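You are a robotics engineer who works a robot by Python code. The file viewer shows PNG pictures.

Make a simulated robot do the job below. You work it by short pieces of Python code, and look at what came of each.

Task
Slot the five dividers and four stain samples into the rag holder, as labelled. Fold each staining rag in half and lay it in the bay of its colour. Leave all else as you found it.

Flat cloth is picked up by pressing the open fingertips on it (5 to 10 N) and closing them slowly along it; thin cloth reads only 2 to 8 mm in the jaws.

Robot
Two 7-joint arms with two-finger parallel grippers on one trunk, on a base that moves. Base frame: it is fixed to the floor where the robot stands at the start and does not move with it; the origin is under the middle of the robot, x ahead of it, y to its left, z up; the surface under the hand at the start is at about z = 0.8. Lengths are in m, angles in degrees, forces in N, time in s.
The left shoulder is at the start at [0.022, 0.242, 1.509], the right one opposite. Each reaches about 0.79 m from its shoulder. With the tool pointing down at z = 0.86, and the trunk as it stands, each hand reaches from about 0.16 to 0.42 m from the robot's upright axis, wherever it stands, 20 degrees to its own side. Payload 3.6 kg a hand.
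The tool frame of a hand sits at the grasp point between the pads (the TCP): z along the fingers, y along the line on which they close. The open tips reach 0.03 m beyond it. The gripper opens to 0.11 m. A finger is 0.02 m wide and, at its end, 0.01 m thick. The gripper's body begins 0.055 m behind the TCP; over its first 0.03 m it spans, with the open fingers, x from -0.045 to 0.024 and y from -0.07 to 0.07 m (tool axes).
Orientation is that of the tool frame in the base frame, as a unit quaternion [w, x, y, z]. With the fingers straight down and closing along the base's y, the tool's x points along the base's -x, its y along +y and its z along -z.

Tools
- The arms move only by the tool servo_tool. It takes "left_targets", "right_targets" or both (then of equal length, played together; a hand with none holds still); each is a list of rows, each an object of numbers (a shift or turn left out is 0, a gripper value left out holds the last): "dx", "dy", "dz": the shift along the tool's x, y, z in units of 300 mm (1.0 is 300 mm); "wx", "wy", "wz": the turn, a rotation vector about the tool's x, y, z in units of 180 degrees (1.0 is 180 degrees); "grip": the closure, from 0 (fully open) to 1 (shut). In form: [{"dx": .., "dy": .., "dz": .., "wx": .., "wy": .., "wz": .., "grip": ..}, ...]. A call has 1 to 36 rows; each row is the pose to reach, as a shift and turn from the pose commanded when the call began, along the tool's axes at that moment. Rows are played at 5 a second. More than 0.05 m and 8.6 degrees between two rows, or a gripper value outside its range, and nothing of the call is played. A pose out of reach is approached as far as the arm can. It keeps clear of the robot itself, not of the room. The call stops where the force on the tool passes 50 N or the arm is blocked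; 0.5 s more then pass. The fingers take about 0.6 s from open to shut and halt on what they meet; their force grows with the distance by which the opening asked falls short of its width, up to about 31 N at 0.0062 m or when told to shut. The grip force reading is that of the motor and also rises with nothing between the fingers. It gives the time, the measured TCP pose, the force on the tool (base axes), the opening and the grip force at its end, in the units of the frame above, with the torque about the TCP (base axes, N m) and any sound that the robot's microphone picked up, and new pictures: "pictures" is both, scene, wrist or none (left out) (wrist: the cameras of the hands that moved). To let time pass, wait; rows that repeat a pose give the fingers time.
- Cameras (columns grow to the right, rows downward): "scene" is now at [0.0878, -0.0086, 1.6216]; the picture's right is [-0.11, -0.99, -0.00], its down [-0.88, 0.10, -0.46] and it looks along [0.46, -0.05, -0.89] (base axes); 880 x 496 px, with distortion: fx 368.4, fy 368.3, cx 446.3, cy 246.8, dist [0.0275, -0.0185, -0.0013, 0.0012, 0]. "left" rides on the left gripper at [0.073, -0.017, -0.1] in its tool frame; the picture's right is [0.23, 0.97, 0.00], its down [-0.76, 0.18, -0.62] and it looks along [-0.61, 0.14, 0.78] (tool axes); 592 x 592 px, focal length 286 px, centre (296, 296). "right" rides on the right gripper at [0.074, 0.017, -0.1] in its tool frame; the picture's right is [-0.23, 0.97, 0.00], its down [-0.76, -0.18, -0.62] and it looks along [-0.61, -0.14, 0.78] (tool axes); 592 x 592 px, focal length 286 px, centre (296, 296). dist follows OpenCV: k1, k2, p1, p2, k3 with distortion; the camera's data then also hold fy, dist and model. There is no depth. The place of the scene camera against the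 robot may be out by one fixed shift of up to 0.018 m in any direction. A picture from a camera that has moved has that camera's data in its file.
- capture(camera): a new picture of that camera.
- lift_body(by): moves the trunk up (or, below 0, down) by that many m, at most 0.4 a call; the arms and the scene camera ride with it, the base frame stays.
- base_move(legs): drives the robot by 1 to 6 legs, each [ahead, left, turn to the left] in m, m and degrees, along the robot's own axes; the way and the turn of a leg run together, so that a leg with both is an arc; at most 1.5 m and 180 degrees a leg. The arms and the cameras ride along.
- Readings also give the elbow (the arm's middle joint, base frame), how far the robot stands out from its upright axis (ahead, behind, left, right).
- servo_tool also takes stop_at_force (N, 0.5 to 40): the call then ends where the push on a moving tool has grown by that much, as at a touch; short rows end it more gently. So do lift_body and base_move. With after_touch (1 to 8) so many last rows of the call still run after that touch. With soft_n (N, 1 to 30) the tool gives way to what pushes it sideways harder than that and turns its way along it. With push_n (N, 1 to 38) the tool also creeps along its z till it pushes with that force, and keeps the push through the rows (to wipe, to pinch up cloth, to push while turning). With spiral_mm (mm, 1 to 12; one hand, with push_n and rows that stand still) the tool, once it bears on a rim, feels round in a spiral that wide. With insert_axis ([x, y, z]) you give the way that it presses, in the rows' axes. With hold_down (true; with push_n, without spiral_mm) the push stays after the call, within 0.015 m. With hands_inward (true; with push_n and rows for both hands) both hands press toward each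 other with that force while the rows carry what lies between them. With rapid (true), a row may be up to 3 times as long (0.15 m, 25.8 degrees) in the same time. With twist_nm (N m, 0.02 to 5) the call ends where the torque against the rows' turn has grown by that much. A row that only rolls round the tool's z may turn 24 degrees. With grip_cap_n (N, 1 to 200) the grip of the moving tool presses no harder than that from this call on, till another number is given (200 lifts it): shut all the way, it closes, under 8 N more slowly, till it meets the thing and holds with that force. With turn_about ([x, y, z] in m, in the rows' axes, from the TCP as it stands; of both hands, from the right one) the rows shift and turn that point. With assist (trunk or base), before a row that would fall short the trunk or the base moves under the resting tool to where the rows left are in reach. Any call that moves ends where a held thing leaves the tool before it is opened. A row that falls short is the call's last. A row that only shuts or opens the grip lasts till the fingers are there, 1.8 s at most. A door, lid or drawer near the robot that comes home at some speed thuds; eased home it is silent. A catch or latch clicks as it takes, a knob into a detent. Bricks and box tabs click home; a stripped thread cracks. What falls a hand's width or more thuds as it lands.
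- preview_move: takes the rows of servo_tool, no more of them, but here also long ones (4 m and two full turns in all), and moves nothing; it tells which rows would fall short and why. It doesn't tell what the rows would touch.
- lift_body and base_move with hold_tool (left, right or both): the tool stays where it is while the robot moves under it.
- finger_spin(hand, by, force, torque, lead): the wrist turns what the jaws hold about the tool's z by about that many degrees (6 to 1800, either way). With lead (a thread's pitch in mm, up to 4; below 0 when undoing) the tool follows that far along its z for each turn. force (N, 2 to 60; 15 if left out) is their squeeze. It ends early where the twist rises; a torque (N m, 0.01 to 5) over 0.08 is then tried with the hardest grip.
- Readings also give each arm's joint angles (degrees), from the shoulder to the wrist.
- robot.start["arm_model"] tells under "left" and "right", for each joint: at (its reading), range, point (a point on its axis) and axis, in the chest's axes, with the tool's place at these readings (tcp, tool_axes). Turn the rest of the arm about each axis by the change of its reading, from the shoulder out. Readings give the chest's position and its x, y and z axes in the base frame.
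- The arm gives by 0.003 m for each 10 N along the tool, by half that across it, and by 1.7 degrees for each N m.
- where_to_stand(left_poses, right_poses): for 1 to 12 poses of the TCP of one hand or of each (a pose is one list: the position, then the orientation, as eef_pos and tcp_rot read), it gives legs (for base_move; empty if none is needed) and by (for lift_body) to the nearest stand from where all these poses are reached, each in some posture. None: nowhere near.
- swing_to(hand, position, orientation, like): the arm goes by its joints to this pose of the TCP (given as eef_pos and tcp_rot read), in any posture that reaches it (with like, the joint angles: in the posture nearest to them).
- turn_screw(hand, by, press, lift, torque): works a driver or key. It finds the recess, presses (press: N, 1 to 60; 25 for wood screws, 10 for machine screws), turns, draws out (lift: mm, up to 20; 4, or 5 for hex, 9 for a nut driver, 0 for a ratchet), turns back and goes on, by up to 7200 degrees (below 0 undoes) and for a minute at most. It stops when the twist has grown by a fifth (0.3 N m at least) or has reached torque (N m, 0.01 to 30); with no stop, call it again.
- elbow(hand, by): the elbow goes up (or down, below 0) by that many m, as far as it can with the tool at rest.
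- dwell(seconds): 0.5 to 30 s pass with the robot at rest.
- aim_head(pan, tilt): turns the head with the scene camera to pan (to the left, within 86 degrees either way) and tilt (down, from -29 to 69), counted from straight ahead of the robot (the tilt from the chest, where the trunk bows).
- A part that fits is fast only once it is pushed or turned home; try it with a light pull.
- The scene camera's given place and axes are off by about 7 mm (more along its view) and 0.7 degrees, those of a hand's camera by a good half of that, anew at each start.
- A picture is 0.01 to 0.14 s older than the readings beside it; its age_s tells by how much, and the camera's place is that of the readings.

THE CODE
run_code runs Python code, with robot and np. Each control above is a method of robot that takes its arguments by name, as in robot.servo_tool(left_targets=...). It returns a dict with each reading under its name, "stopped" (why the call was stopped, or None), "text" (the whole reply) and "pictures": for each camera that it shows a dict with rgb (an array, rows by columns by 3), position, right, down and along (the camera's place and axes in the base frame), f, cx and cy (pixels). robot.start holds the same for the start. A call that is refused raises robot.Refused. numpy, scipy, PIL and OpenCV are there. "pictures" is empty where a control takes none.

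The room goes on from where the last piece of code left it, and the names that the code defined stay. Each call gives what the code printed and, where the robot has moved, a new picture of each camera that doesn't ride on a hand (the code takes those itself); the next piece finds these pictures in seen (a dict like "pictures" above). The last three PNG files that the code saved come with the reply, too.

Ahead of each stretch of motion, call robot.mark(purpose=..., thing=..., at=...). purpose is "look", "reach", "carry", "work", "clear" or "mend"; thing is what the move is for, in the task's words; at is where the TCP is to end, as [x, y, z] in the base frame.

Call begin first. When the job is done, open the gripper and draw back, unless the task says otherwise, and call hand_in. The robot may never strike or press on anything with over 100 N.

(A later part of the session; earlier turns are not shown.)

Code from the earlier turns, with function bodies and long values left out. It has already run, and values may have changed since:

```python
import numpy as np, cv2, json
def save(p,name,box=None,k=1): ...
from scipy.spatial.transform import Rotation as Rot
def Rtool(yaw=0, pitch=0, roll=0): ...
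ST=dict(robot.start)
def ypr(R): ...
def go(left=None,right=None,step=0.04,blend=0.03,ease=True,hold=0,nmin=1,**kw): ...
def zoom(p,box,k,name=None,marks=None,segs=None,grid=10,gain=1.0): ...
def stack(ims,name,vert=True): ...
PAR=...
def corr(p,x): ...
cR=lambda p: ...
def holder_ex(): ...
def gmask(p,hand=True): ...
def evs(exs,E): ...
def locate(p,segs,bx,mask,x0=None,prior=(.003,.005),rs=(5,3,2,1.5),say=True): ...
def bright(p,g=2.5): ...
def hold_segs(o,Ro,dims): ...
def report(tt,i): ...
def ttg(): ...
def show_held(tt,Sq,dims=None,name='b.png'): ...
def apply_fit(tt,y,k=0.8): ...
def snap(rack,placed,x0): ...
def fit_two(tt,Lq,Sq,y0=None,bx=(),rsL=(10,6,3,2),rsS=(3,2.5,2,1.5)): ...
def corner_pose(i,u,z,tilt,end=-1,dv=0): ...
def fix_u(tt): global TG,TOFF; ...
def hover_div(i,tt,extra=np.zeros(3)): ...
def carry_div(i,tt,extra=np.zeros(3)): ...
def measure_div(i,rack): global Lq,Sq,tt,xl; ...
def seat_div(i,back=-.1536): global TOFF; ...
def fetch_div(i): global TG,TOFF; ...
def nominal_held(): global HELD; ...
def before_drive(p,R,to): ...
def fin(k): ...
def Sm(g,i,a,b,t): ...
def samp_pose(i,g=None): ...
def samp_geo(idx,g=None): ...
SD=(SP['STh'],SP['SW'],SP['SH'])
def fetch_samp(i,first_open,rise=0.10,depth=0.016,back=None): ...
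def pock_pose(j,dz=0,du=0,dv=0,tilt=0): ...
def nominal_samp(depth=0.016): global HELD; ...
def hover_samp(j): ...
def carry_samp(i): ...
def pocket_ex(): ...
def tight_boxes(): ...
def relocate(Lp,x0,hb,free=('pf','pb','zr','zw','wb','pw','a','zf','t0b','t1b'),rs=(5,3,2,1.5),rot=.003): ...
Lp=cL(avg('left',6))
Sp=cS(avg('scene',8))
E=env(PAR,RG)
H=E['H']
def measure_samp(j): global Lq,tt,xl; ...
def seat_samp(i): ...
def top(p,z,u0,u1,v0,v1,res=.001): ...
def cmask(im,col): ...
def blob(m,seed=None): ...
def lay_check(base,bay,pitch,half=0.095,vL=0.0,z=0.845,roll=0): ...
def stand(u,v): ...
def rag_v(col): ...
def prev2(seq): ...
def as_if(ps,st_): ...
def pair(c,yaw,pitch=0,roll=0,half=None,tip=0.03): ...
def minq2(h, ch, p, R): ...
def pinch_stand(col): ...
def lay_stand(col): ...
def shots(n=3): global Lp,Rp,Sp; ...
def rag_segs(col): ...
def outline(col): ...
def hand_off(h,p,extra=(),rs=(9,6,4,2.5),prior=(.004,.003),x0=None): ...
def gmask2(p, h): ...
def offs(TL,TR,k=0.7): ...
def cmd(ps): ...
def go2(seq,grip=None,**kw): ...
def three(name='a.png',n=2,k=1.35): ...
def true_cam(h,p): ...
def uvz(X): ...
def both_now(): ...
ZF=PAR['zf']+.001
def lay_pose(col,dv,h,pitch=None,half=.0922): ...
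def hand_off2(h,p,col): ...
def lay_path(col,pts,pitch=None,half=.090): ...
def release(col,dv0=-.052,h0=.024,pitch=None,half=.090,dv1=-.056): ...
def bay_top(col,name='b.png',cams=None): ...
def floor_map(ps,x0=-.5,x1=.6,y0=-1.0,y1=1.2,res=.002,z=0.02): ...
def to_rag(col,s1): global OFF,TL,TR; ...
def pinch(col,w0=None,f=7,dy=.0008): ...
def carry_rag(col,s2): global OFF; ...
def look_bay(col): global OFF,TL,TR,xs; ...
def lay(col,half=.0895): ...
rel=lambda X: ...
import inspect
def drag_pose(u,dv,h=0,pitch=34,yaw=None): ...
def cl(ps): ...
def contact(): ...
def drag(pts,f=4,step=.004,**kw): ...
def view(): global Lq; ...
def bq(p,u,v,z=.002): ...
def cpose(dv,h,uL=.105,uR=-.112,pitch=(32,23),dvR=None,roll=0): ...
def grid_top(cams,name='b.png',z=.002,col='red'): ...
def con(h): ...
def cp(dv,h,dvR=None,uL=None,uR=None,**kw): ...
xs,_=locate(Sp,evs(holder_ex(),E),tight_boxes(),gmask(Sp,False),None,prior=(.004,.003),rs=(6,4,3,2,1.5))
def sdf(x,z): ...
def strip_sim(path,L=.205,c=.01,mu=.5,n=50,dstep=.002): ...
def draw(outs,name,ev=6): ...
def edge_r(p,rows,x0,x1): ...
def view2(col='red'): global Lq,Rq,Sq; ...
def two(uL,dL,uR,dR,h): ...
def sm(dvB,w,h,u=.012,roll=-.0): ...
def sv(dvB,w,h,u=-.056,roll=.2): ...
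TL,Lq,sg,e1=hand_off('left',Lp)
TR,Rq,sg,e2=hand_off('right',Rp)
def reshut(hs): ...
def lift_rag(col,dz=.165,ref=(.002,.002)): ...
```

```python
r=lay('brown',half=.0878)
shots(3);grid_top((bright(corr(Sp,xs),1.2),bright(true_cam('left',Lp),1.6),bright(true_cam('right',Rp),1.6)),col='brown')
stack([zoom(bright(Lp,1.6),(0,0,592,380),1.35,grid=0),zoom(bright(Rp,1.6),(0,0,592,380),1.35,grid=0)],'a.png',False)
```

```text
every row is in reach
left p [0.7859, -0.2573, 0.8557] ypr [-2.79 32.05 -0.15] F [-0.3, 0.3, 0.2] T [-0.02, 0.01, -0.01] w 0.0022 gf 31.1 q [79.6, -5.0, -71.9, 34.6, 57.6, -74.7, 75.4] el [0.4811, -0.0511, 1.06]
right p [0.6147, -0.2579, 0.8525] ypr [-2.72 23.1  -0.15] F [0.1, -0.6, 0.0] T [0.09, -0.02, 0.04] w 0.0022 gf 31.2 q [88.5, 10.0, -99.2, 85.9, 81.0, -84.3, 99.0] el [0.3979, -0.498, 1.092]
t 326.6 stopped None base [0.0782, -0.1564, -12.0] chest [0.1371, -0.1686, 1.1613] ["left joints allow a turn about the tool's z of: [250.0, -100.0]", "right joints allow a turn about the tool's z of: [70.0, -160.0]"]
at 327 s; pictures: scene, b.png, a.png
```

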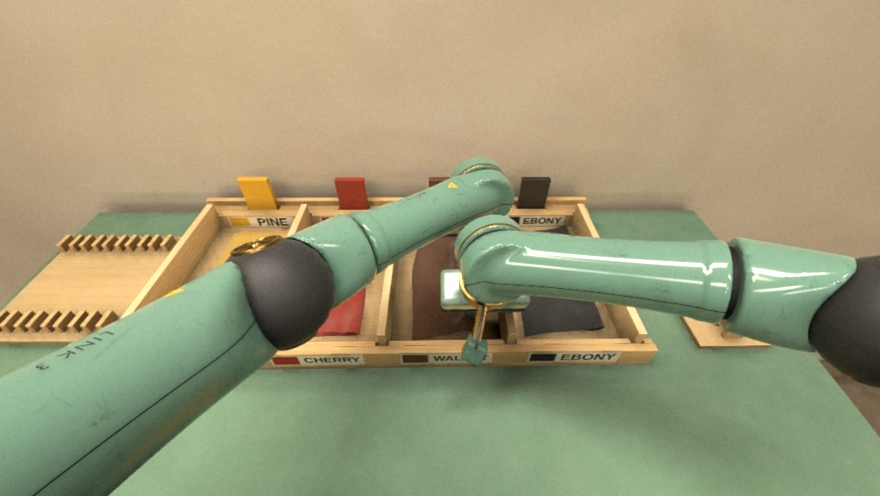

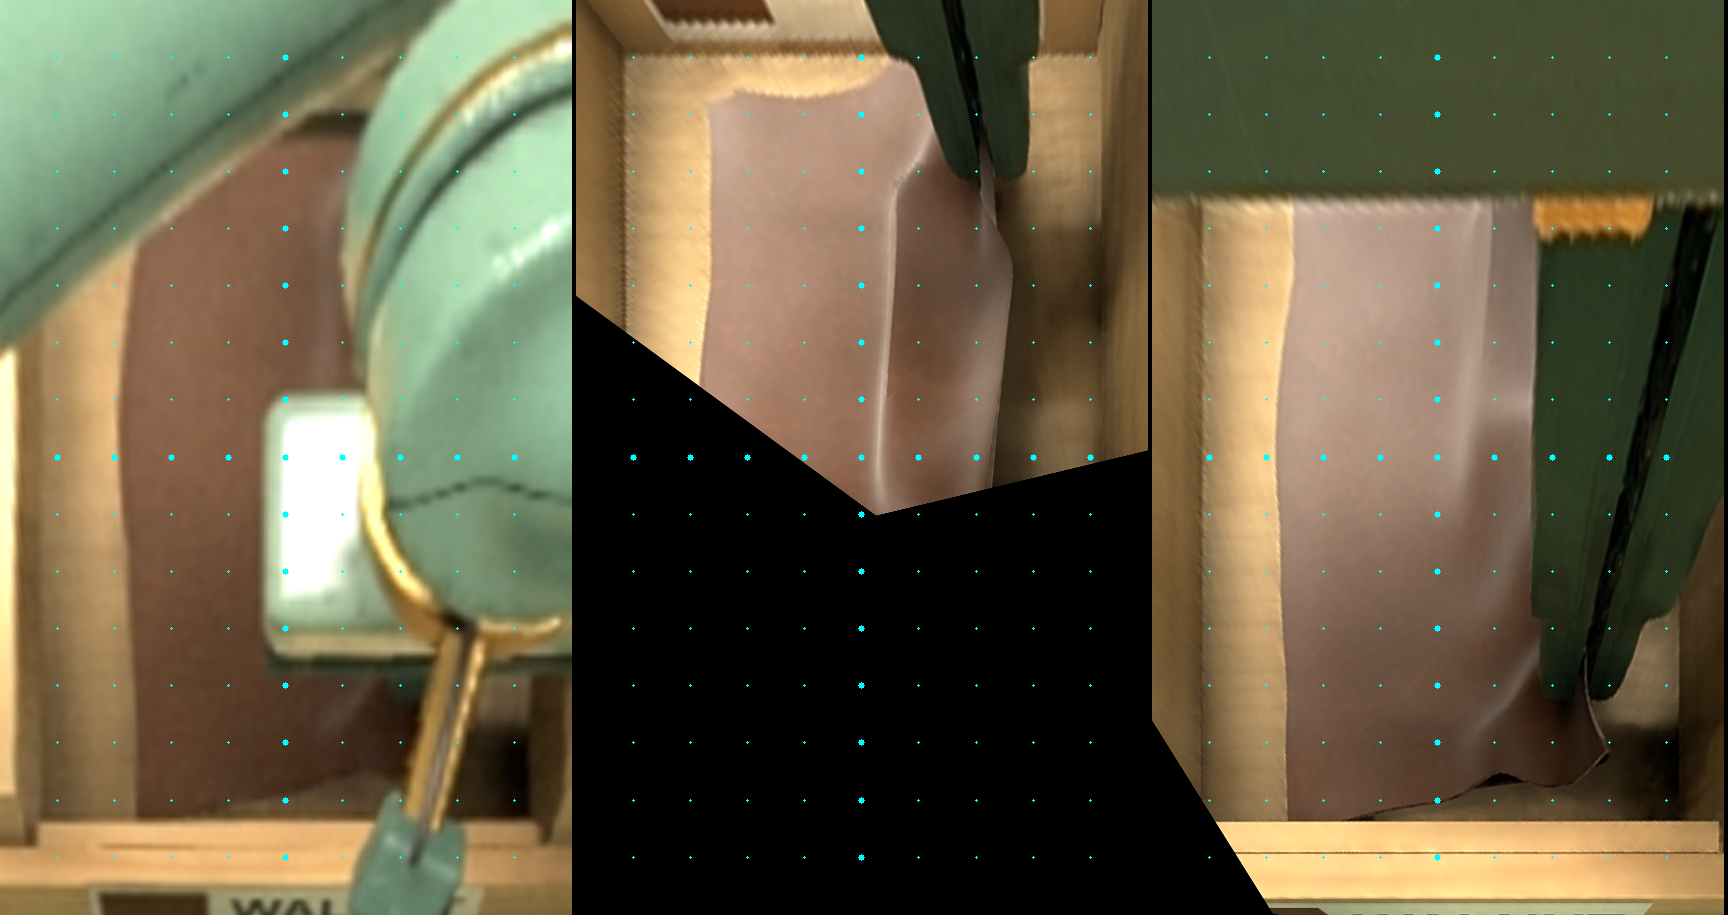

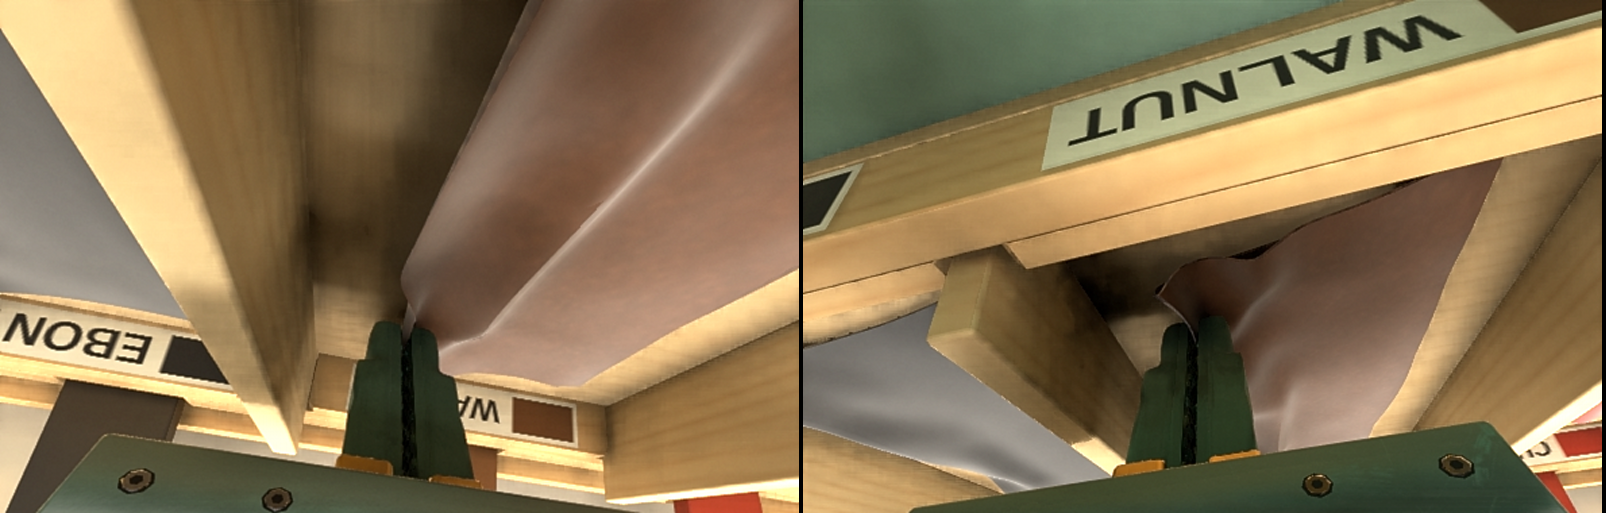

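```python
r=release('brown',dv0=-.0475,half=.0878,dv1=-.053)
shots(5);grid_top((bright(corr(Sp,xs),1.2),bright(true_cam('left',Lp),1.6),bright(true_cam('right',Rp),1.6)),col='brown')
stack([zoom(bright(Lp,1.5),(0,0,592,330),1.4,grid=0),zoom(bright(Rp,1.5),(0,0,592,330),1.4,grid=0)],'a.png',False)
```

```text
left p [0.7867, -0.2485, 0.9899] ypr [-2.2  32.05 -0.2 ] F [0.1, 0.2, 0.0] T [-0.03, 0.01, -0.02] w 0.0202 gf 0.0 q [88.9, 0.9, -65.6, 49.4, 69.6, -97.1, 83.0] el [0.5029, -0.022, 1.1111]
right p [0.6145, -0.2485, 0.9875] ypr [-2.81 22.96 -0.01] F [-0.3, -0.2, -0.5] T [0.04, -0.08, 0.01] w 0.0202 gf 0.0 q [102.9, 10.3, -93.0, 90.3, 100.2, -96.2, 102.2] el [0.4042, -0.4999, 1.1739]
t 329.1 stopped None base [0.0782, -0.1564, -12.0] chest [0.137, -0.1687, 1.1619] ["left joints allow a turn about the tool's z of: [250.0, -90.0]", "right joints allow a turn about the tool's z of: [70.0, -160.0]"]
at 329 s; pictures: scene, b.png, a.png
```

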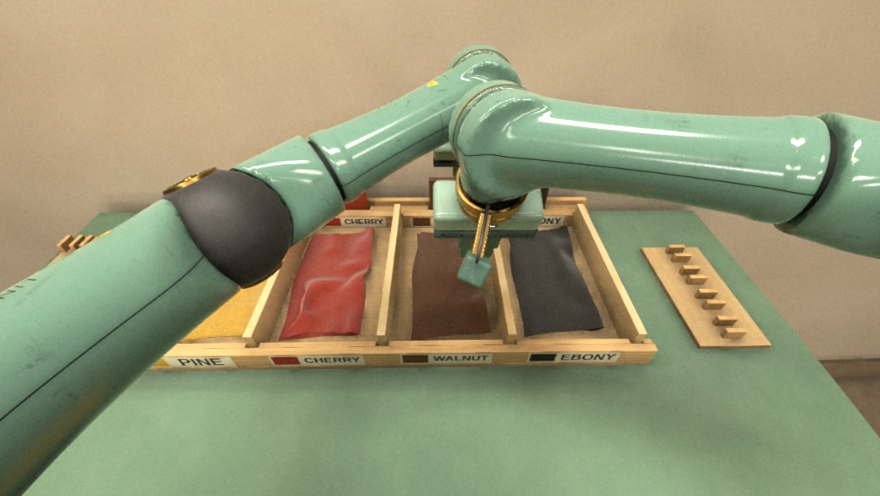

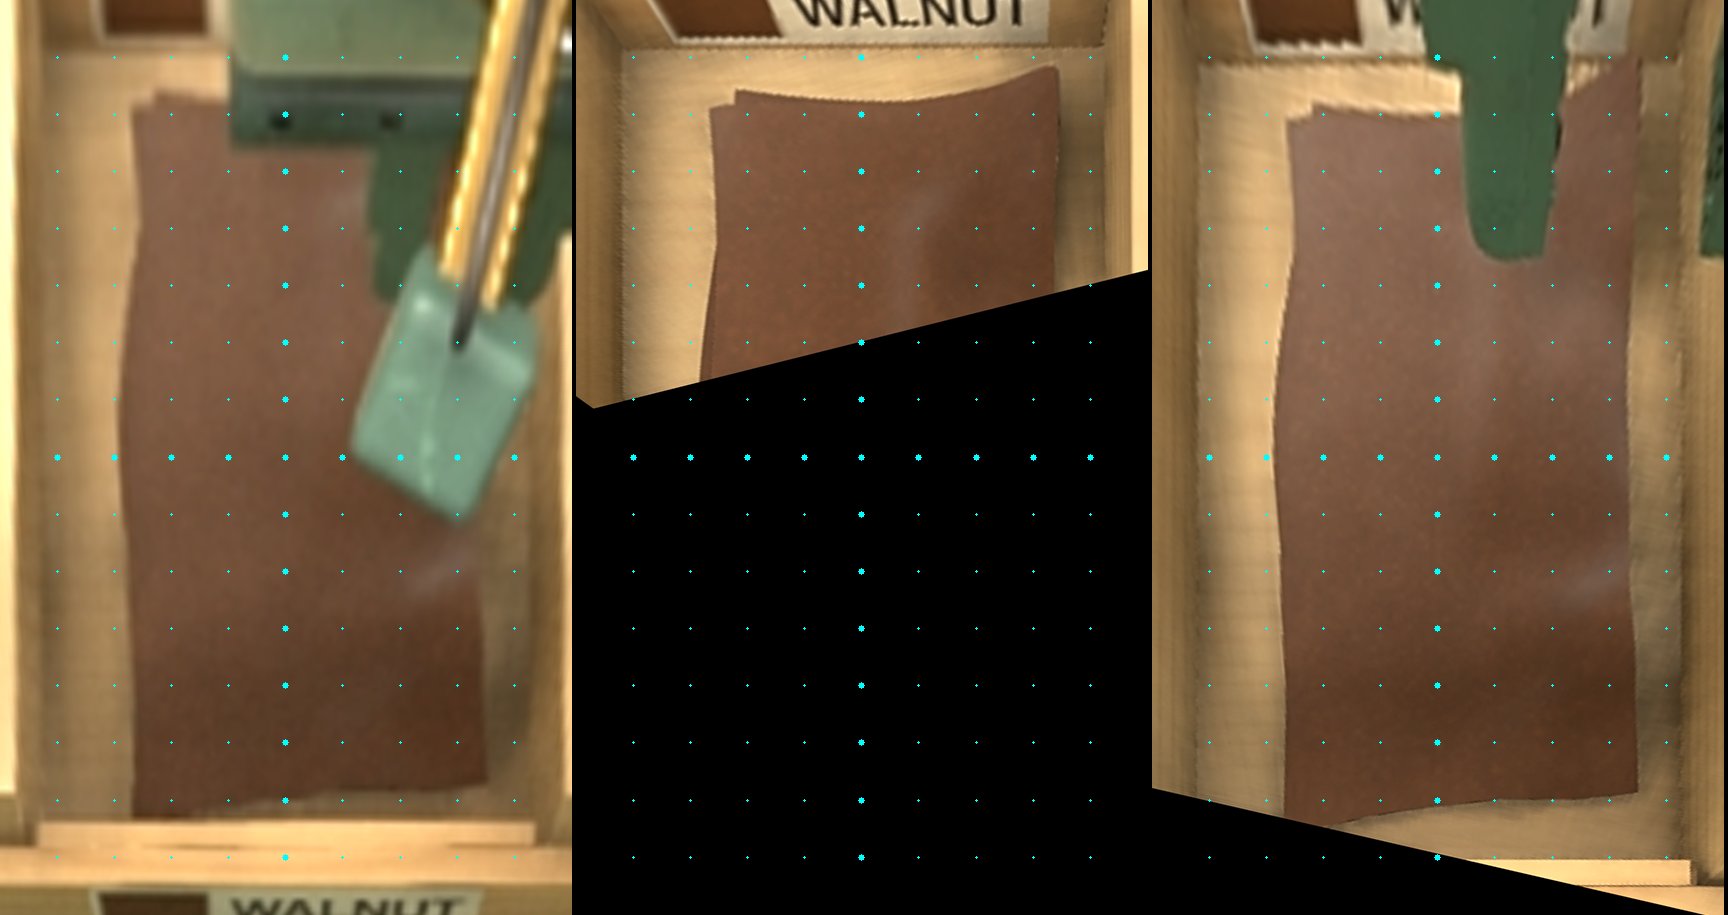

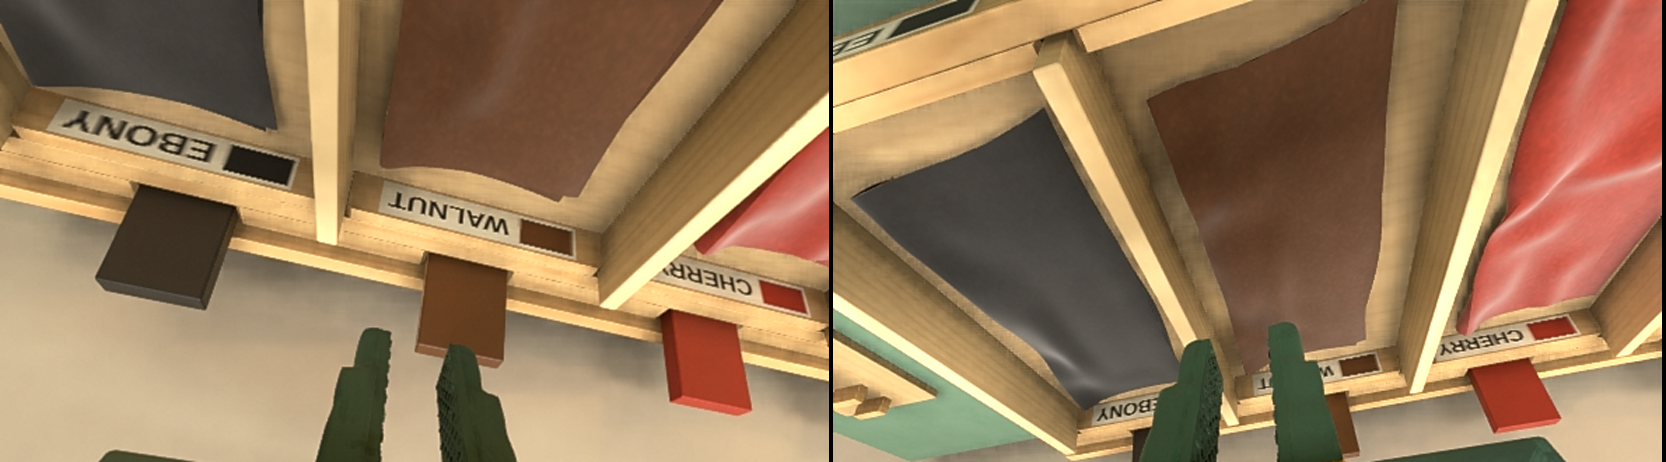

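```python
shots(10)
xs,_=locate(Sp,evs(holder_ex(),E),tight_boxes(),gmask(Sp,False),None,prior=(.004,.003),rs=(4,3,2,1.5));Sq=corr(Sp,xs)
TR,Rq,sg2,e2=hand_off2('right',Rp,'brown')
stack([zoom(Sq,(265,215,395,350),6.5,grid=10),zoom(Rq,(440,0,592,260),3.4,grid=20)],'a.png',False)
grid_top((Sq,Rq),col='red')
```

```text
n 145 mad 0.18 shift(base) [ 1.2 -0.8 -1. ] rot(base) [-0.02  0.   -0.01]
n 238 mad 0.19 shift(base) [-1.9  2.9  1.2] rot(base) [ 0.21 -0.18  0.08]
right tool off [-1.6  3.3  1.4]
at 329 s; pictures: a.png, b.png
```

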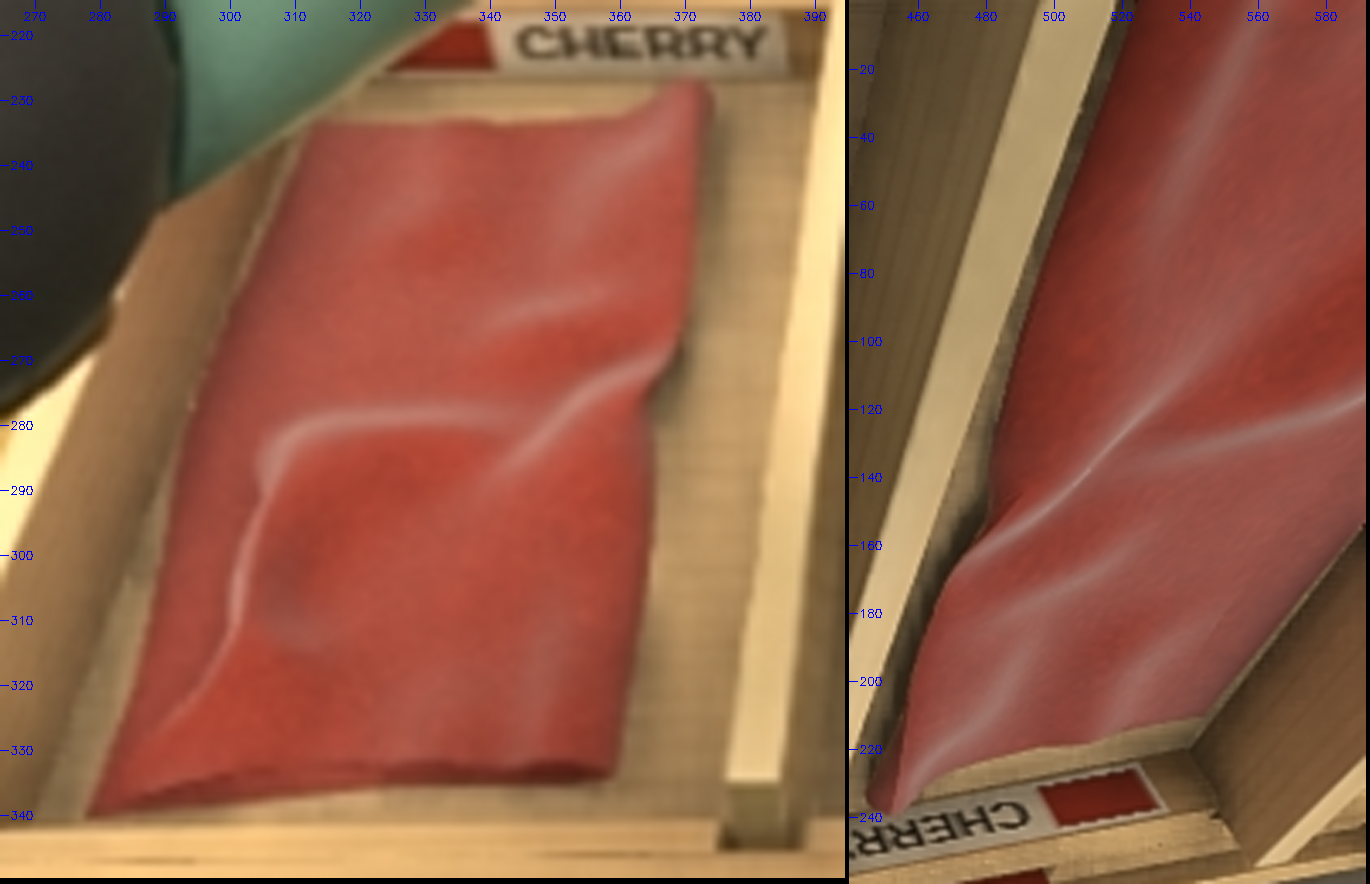

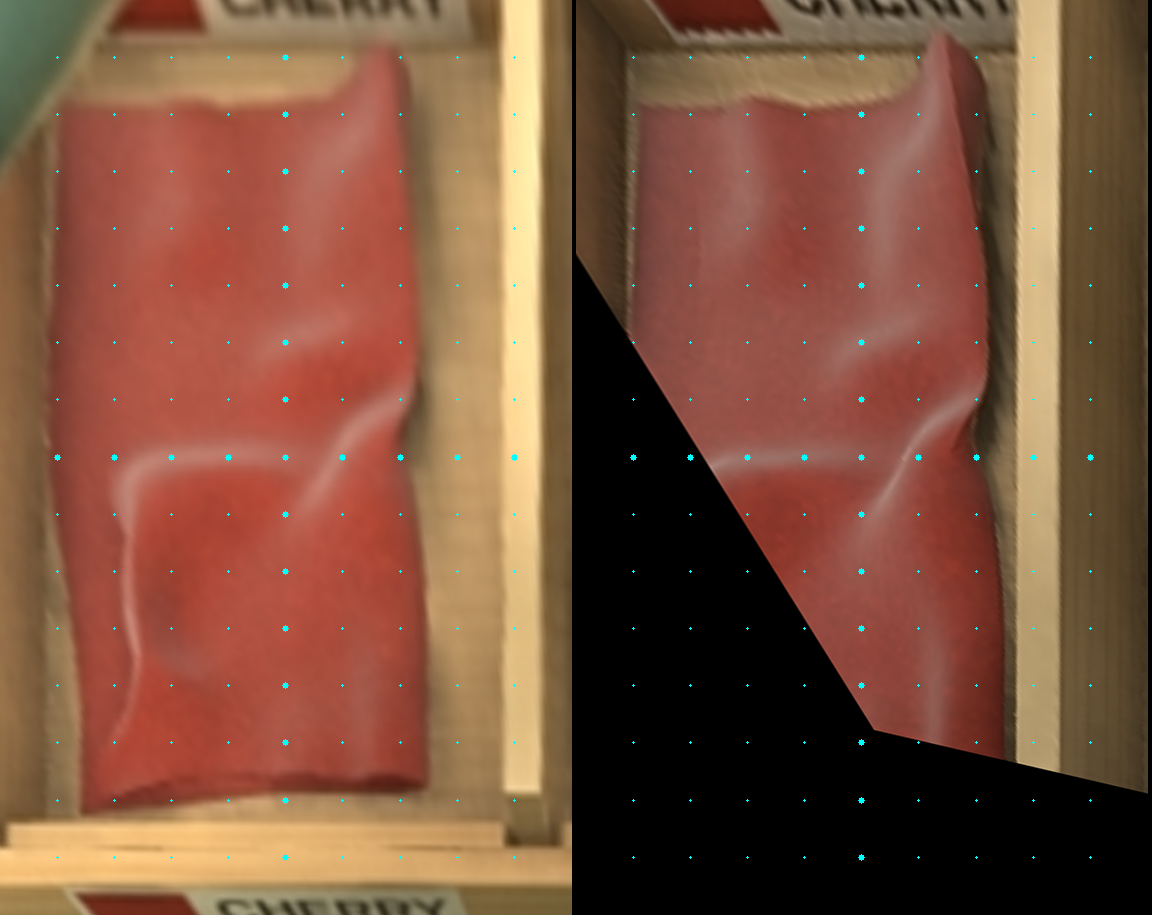

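```python
b=ST['robot x, y, heading'];Rb=Rot.from_euler('z',b[2],degrees=True).as_matrix();o=np.array([b[0],b[1],0])
def rest(s,ahead=.36,side=.30,z=1.0): return o+Rb@[ahead,s*side,z],Rtool(b[2]+s*5,12)
tl,tr=rest(1),rest(-1)
print(prev2([{'left':tl,'right':tr}]))
robot.mark(purpose='clear',thing='rag holder, job done',at=tl[0].tolist())
r=go(left=[(*tl,0.0)],right=[(*tr,0.0)],step=.045)
shots(8)
xs,_=locate(Sp,evs(holder_ex(),E),tight_boxes(),gmask(Sp,False),None,prior=(.004,.003),rs=(4,3,2,1.5));Sq=corr(Sp,xs)
save(Sp,'a.png',(80,160,680,380),2.7)
sg=[(H(-.15,(2-k)*PAR['P'],ZF+.0529),H(.151,(2-k)*PAR['P'],ZF+.0529)) for k in range(5)]
print([k for k in PAR])
zoom(Sq,(80,160,680,380),2.7,'b.png',grid=0,segs=list(evs([(f'H(-.15,{2-k}*P{s}DT/2,zf+DH)',f'H(.151,{2-k}*P{s}DT/2,zf+DH)') for k in range(5) for s in '+-'],E))+[s_ for k in range(4) for s_ in hold_segs(*pock_pose(k),SD)[0]])
```

```text
every row is in reach
left p [0.4923, 0.0616, 1.0015] ypr [-6.89 11.94  0.26] F [-0.2, 0.4, 0.2] T [-0.04, -0.03, -0.02] w 0.11 gf 0.1 q [78.8, 76.8, -59.8, 142.7, 122.9, -117.6, 108.2] el [0.361, 0.335, 1.137]
right p [0.367, -0.524, 0.9993] ypr [-16.86  11.93   0.14] F [0.2, -0.6, 0.0] T [0.08, 0.02, 0.01] w 0.11 gf 0.1 q [113.1, 78.8, -97.2, 142.8, 118.4, -105.3, 102.1] el [0.1281, -0.7211, 1.1749]
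t 331.8 stopped None base [0.0782, -0.1564, -12.0] chest [0.1368, -0.1687, 1.1612] ["left joints allow a turn about the tool's z of: [310.0, -60.0]", "right joints allow a turn about the tool's z of: [70.0, -270.0]"]
n 211 mad 0.14 shift(base) [ 1.3 -1.5 -0.5] rot(base) [0.05 0.04 0.01]
['hx', 'hy', 'hyaw', 'zt', 'P', 'a', 'e', 'f', 'zf', 'zr', 'hl', 'w', 'c', 'pw', 'pf', 'pb', 'wb', 'zw', 's0b', 's1b', 't0b', 't1b', 's0f', 's1f', 't0f', 't1f', 'rx', 'ry', 'ryaw', 'rp', 'DL', 'DH', 'DT', 'zb', 'gx', 'tz', 'tx']
at 332 s; pictures: scene, a.png, b.png
```

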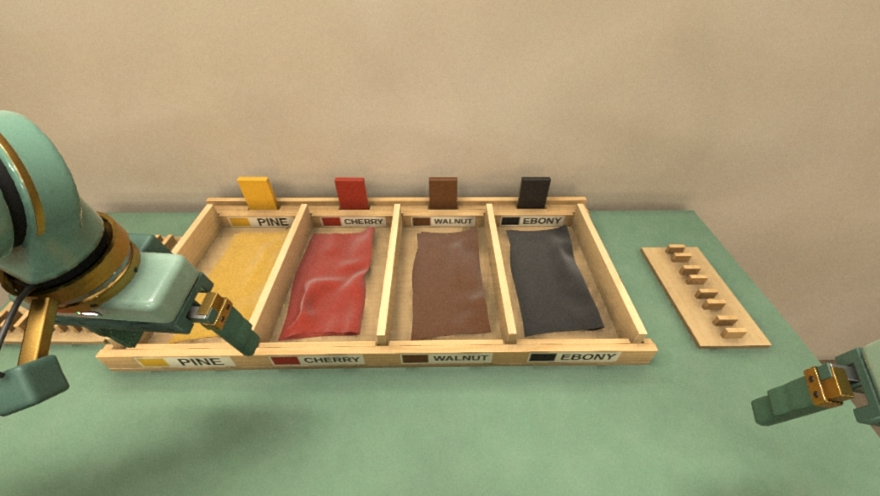

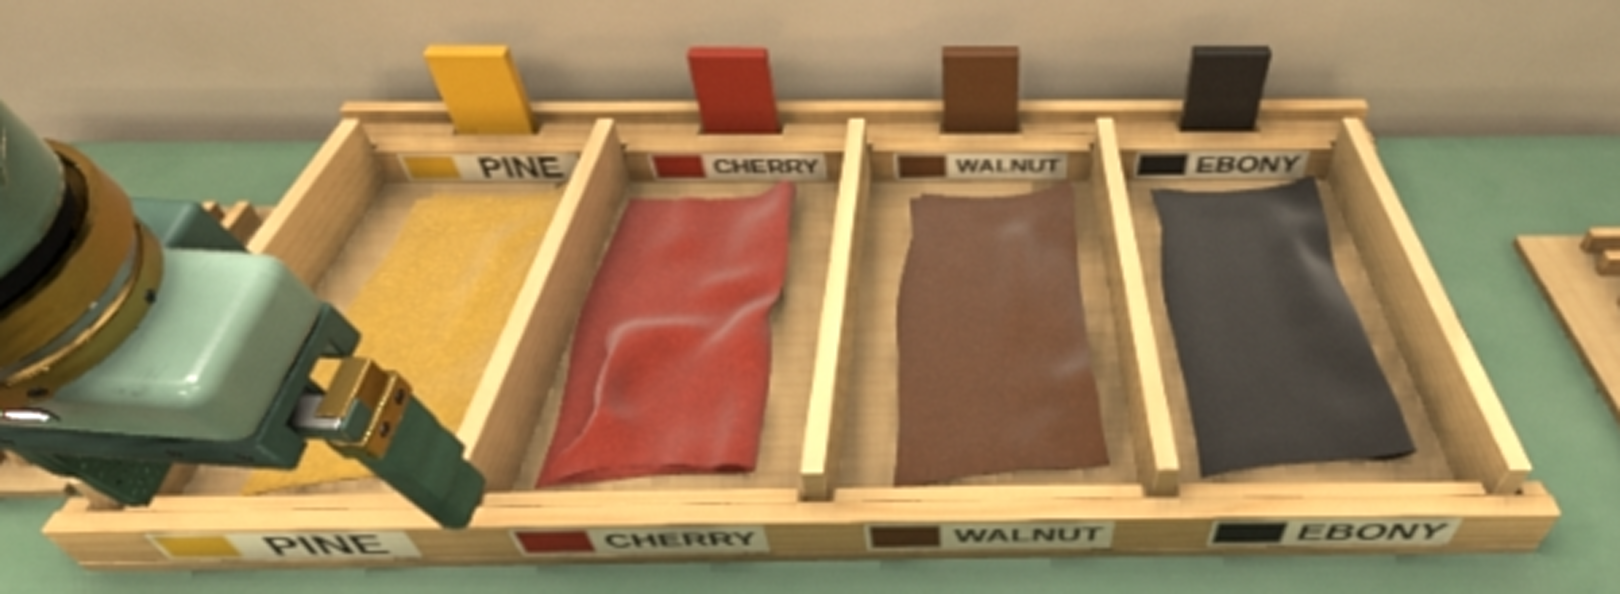

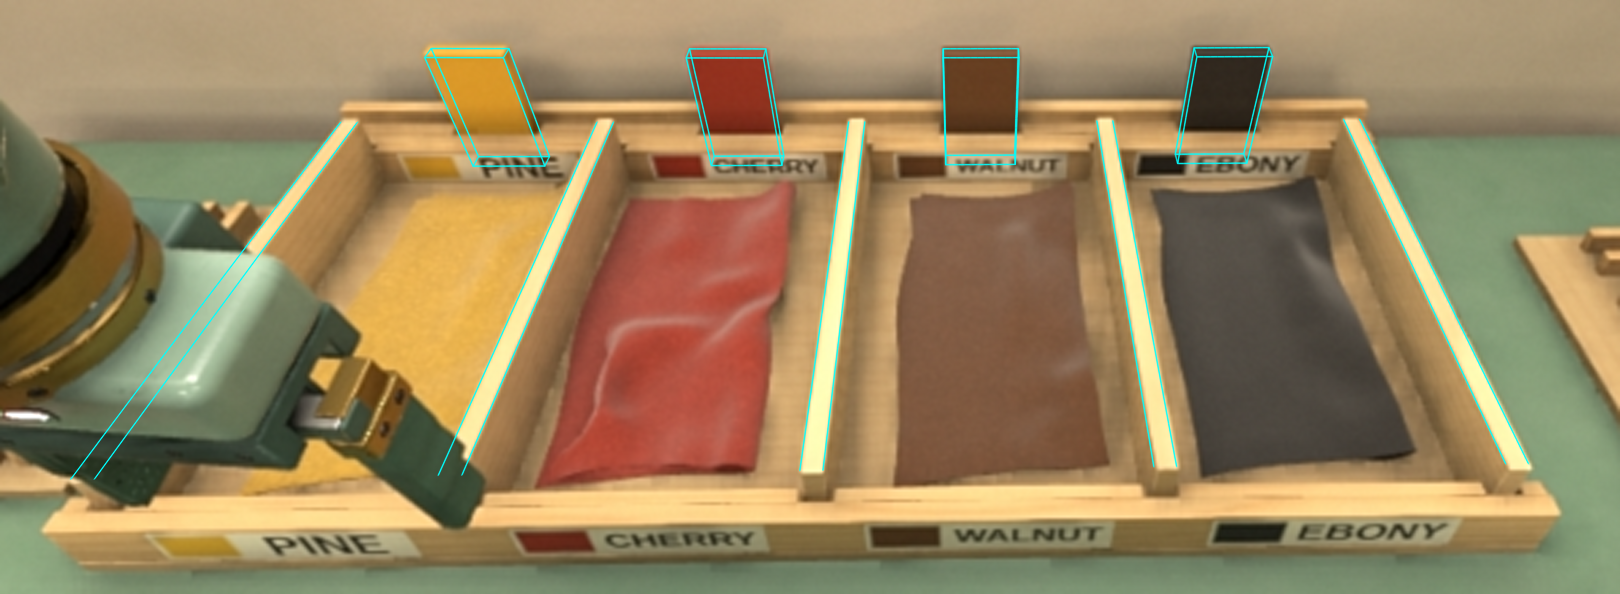

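```python
shots(4);stack([zoom(Lp,(0,0,592,400),1.35,grid=0),zoom(Rp,(0,0,592,400),1.35,grid=0)],'a.png',False)
```

```text
at 332 s; pictures: a.png
```

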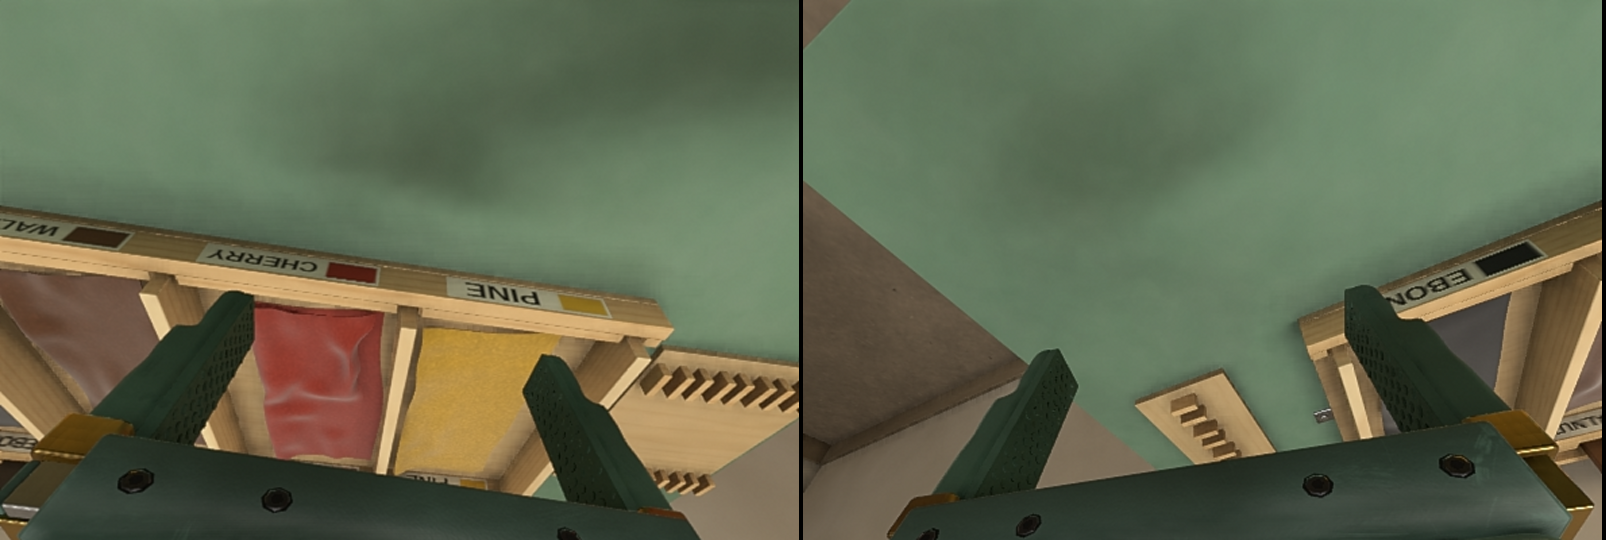

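Request:
hand_in()

```text
Handed in.
```

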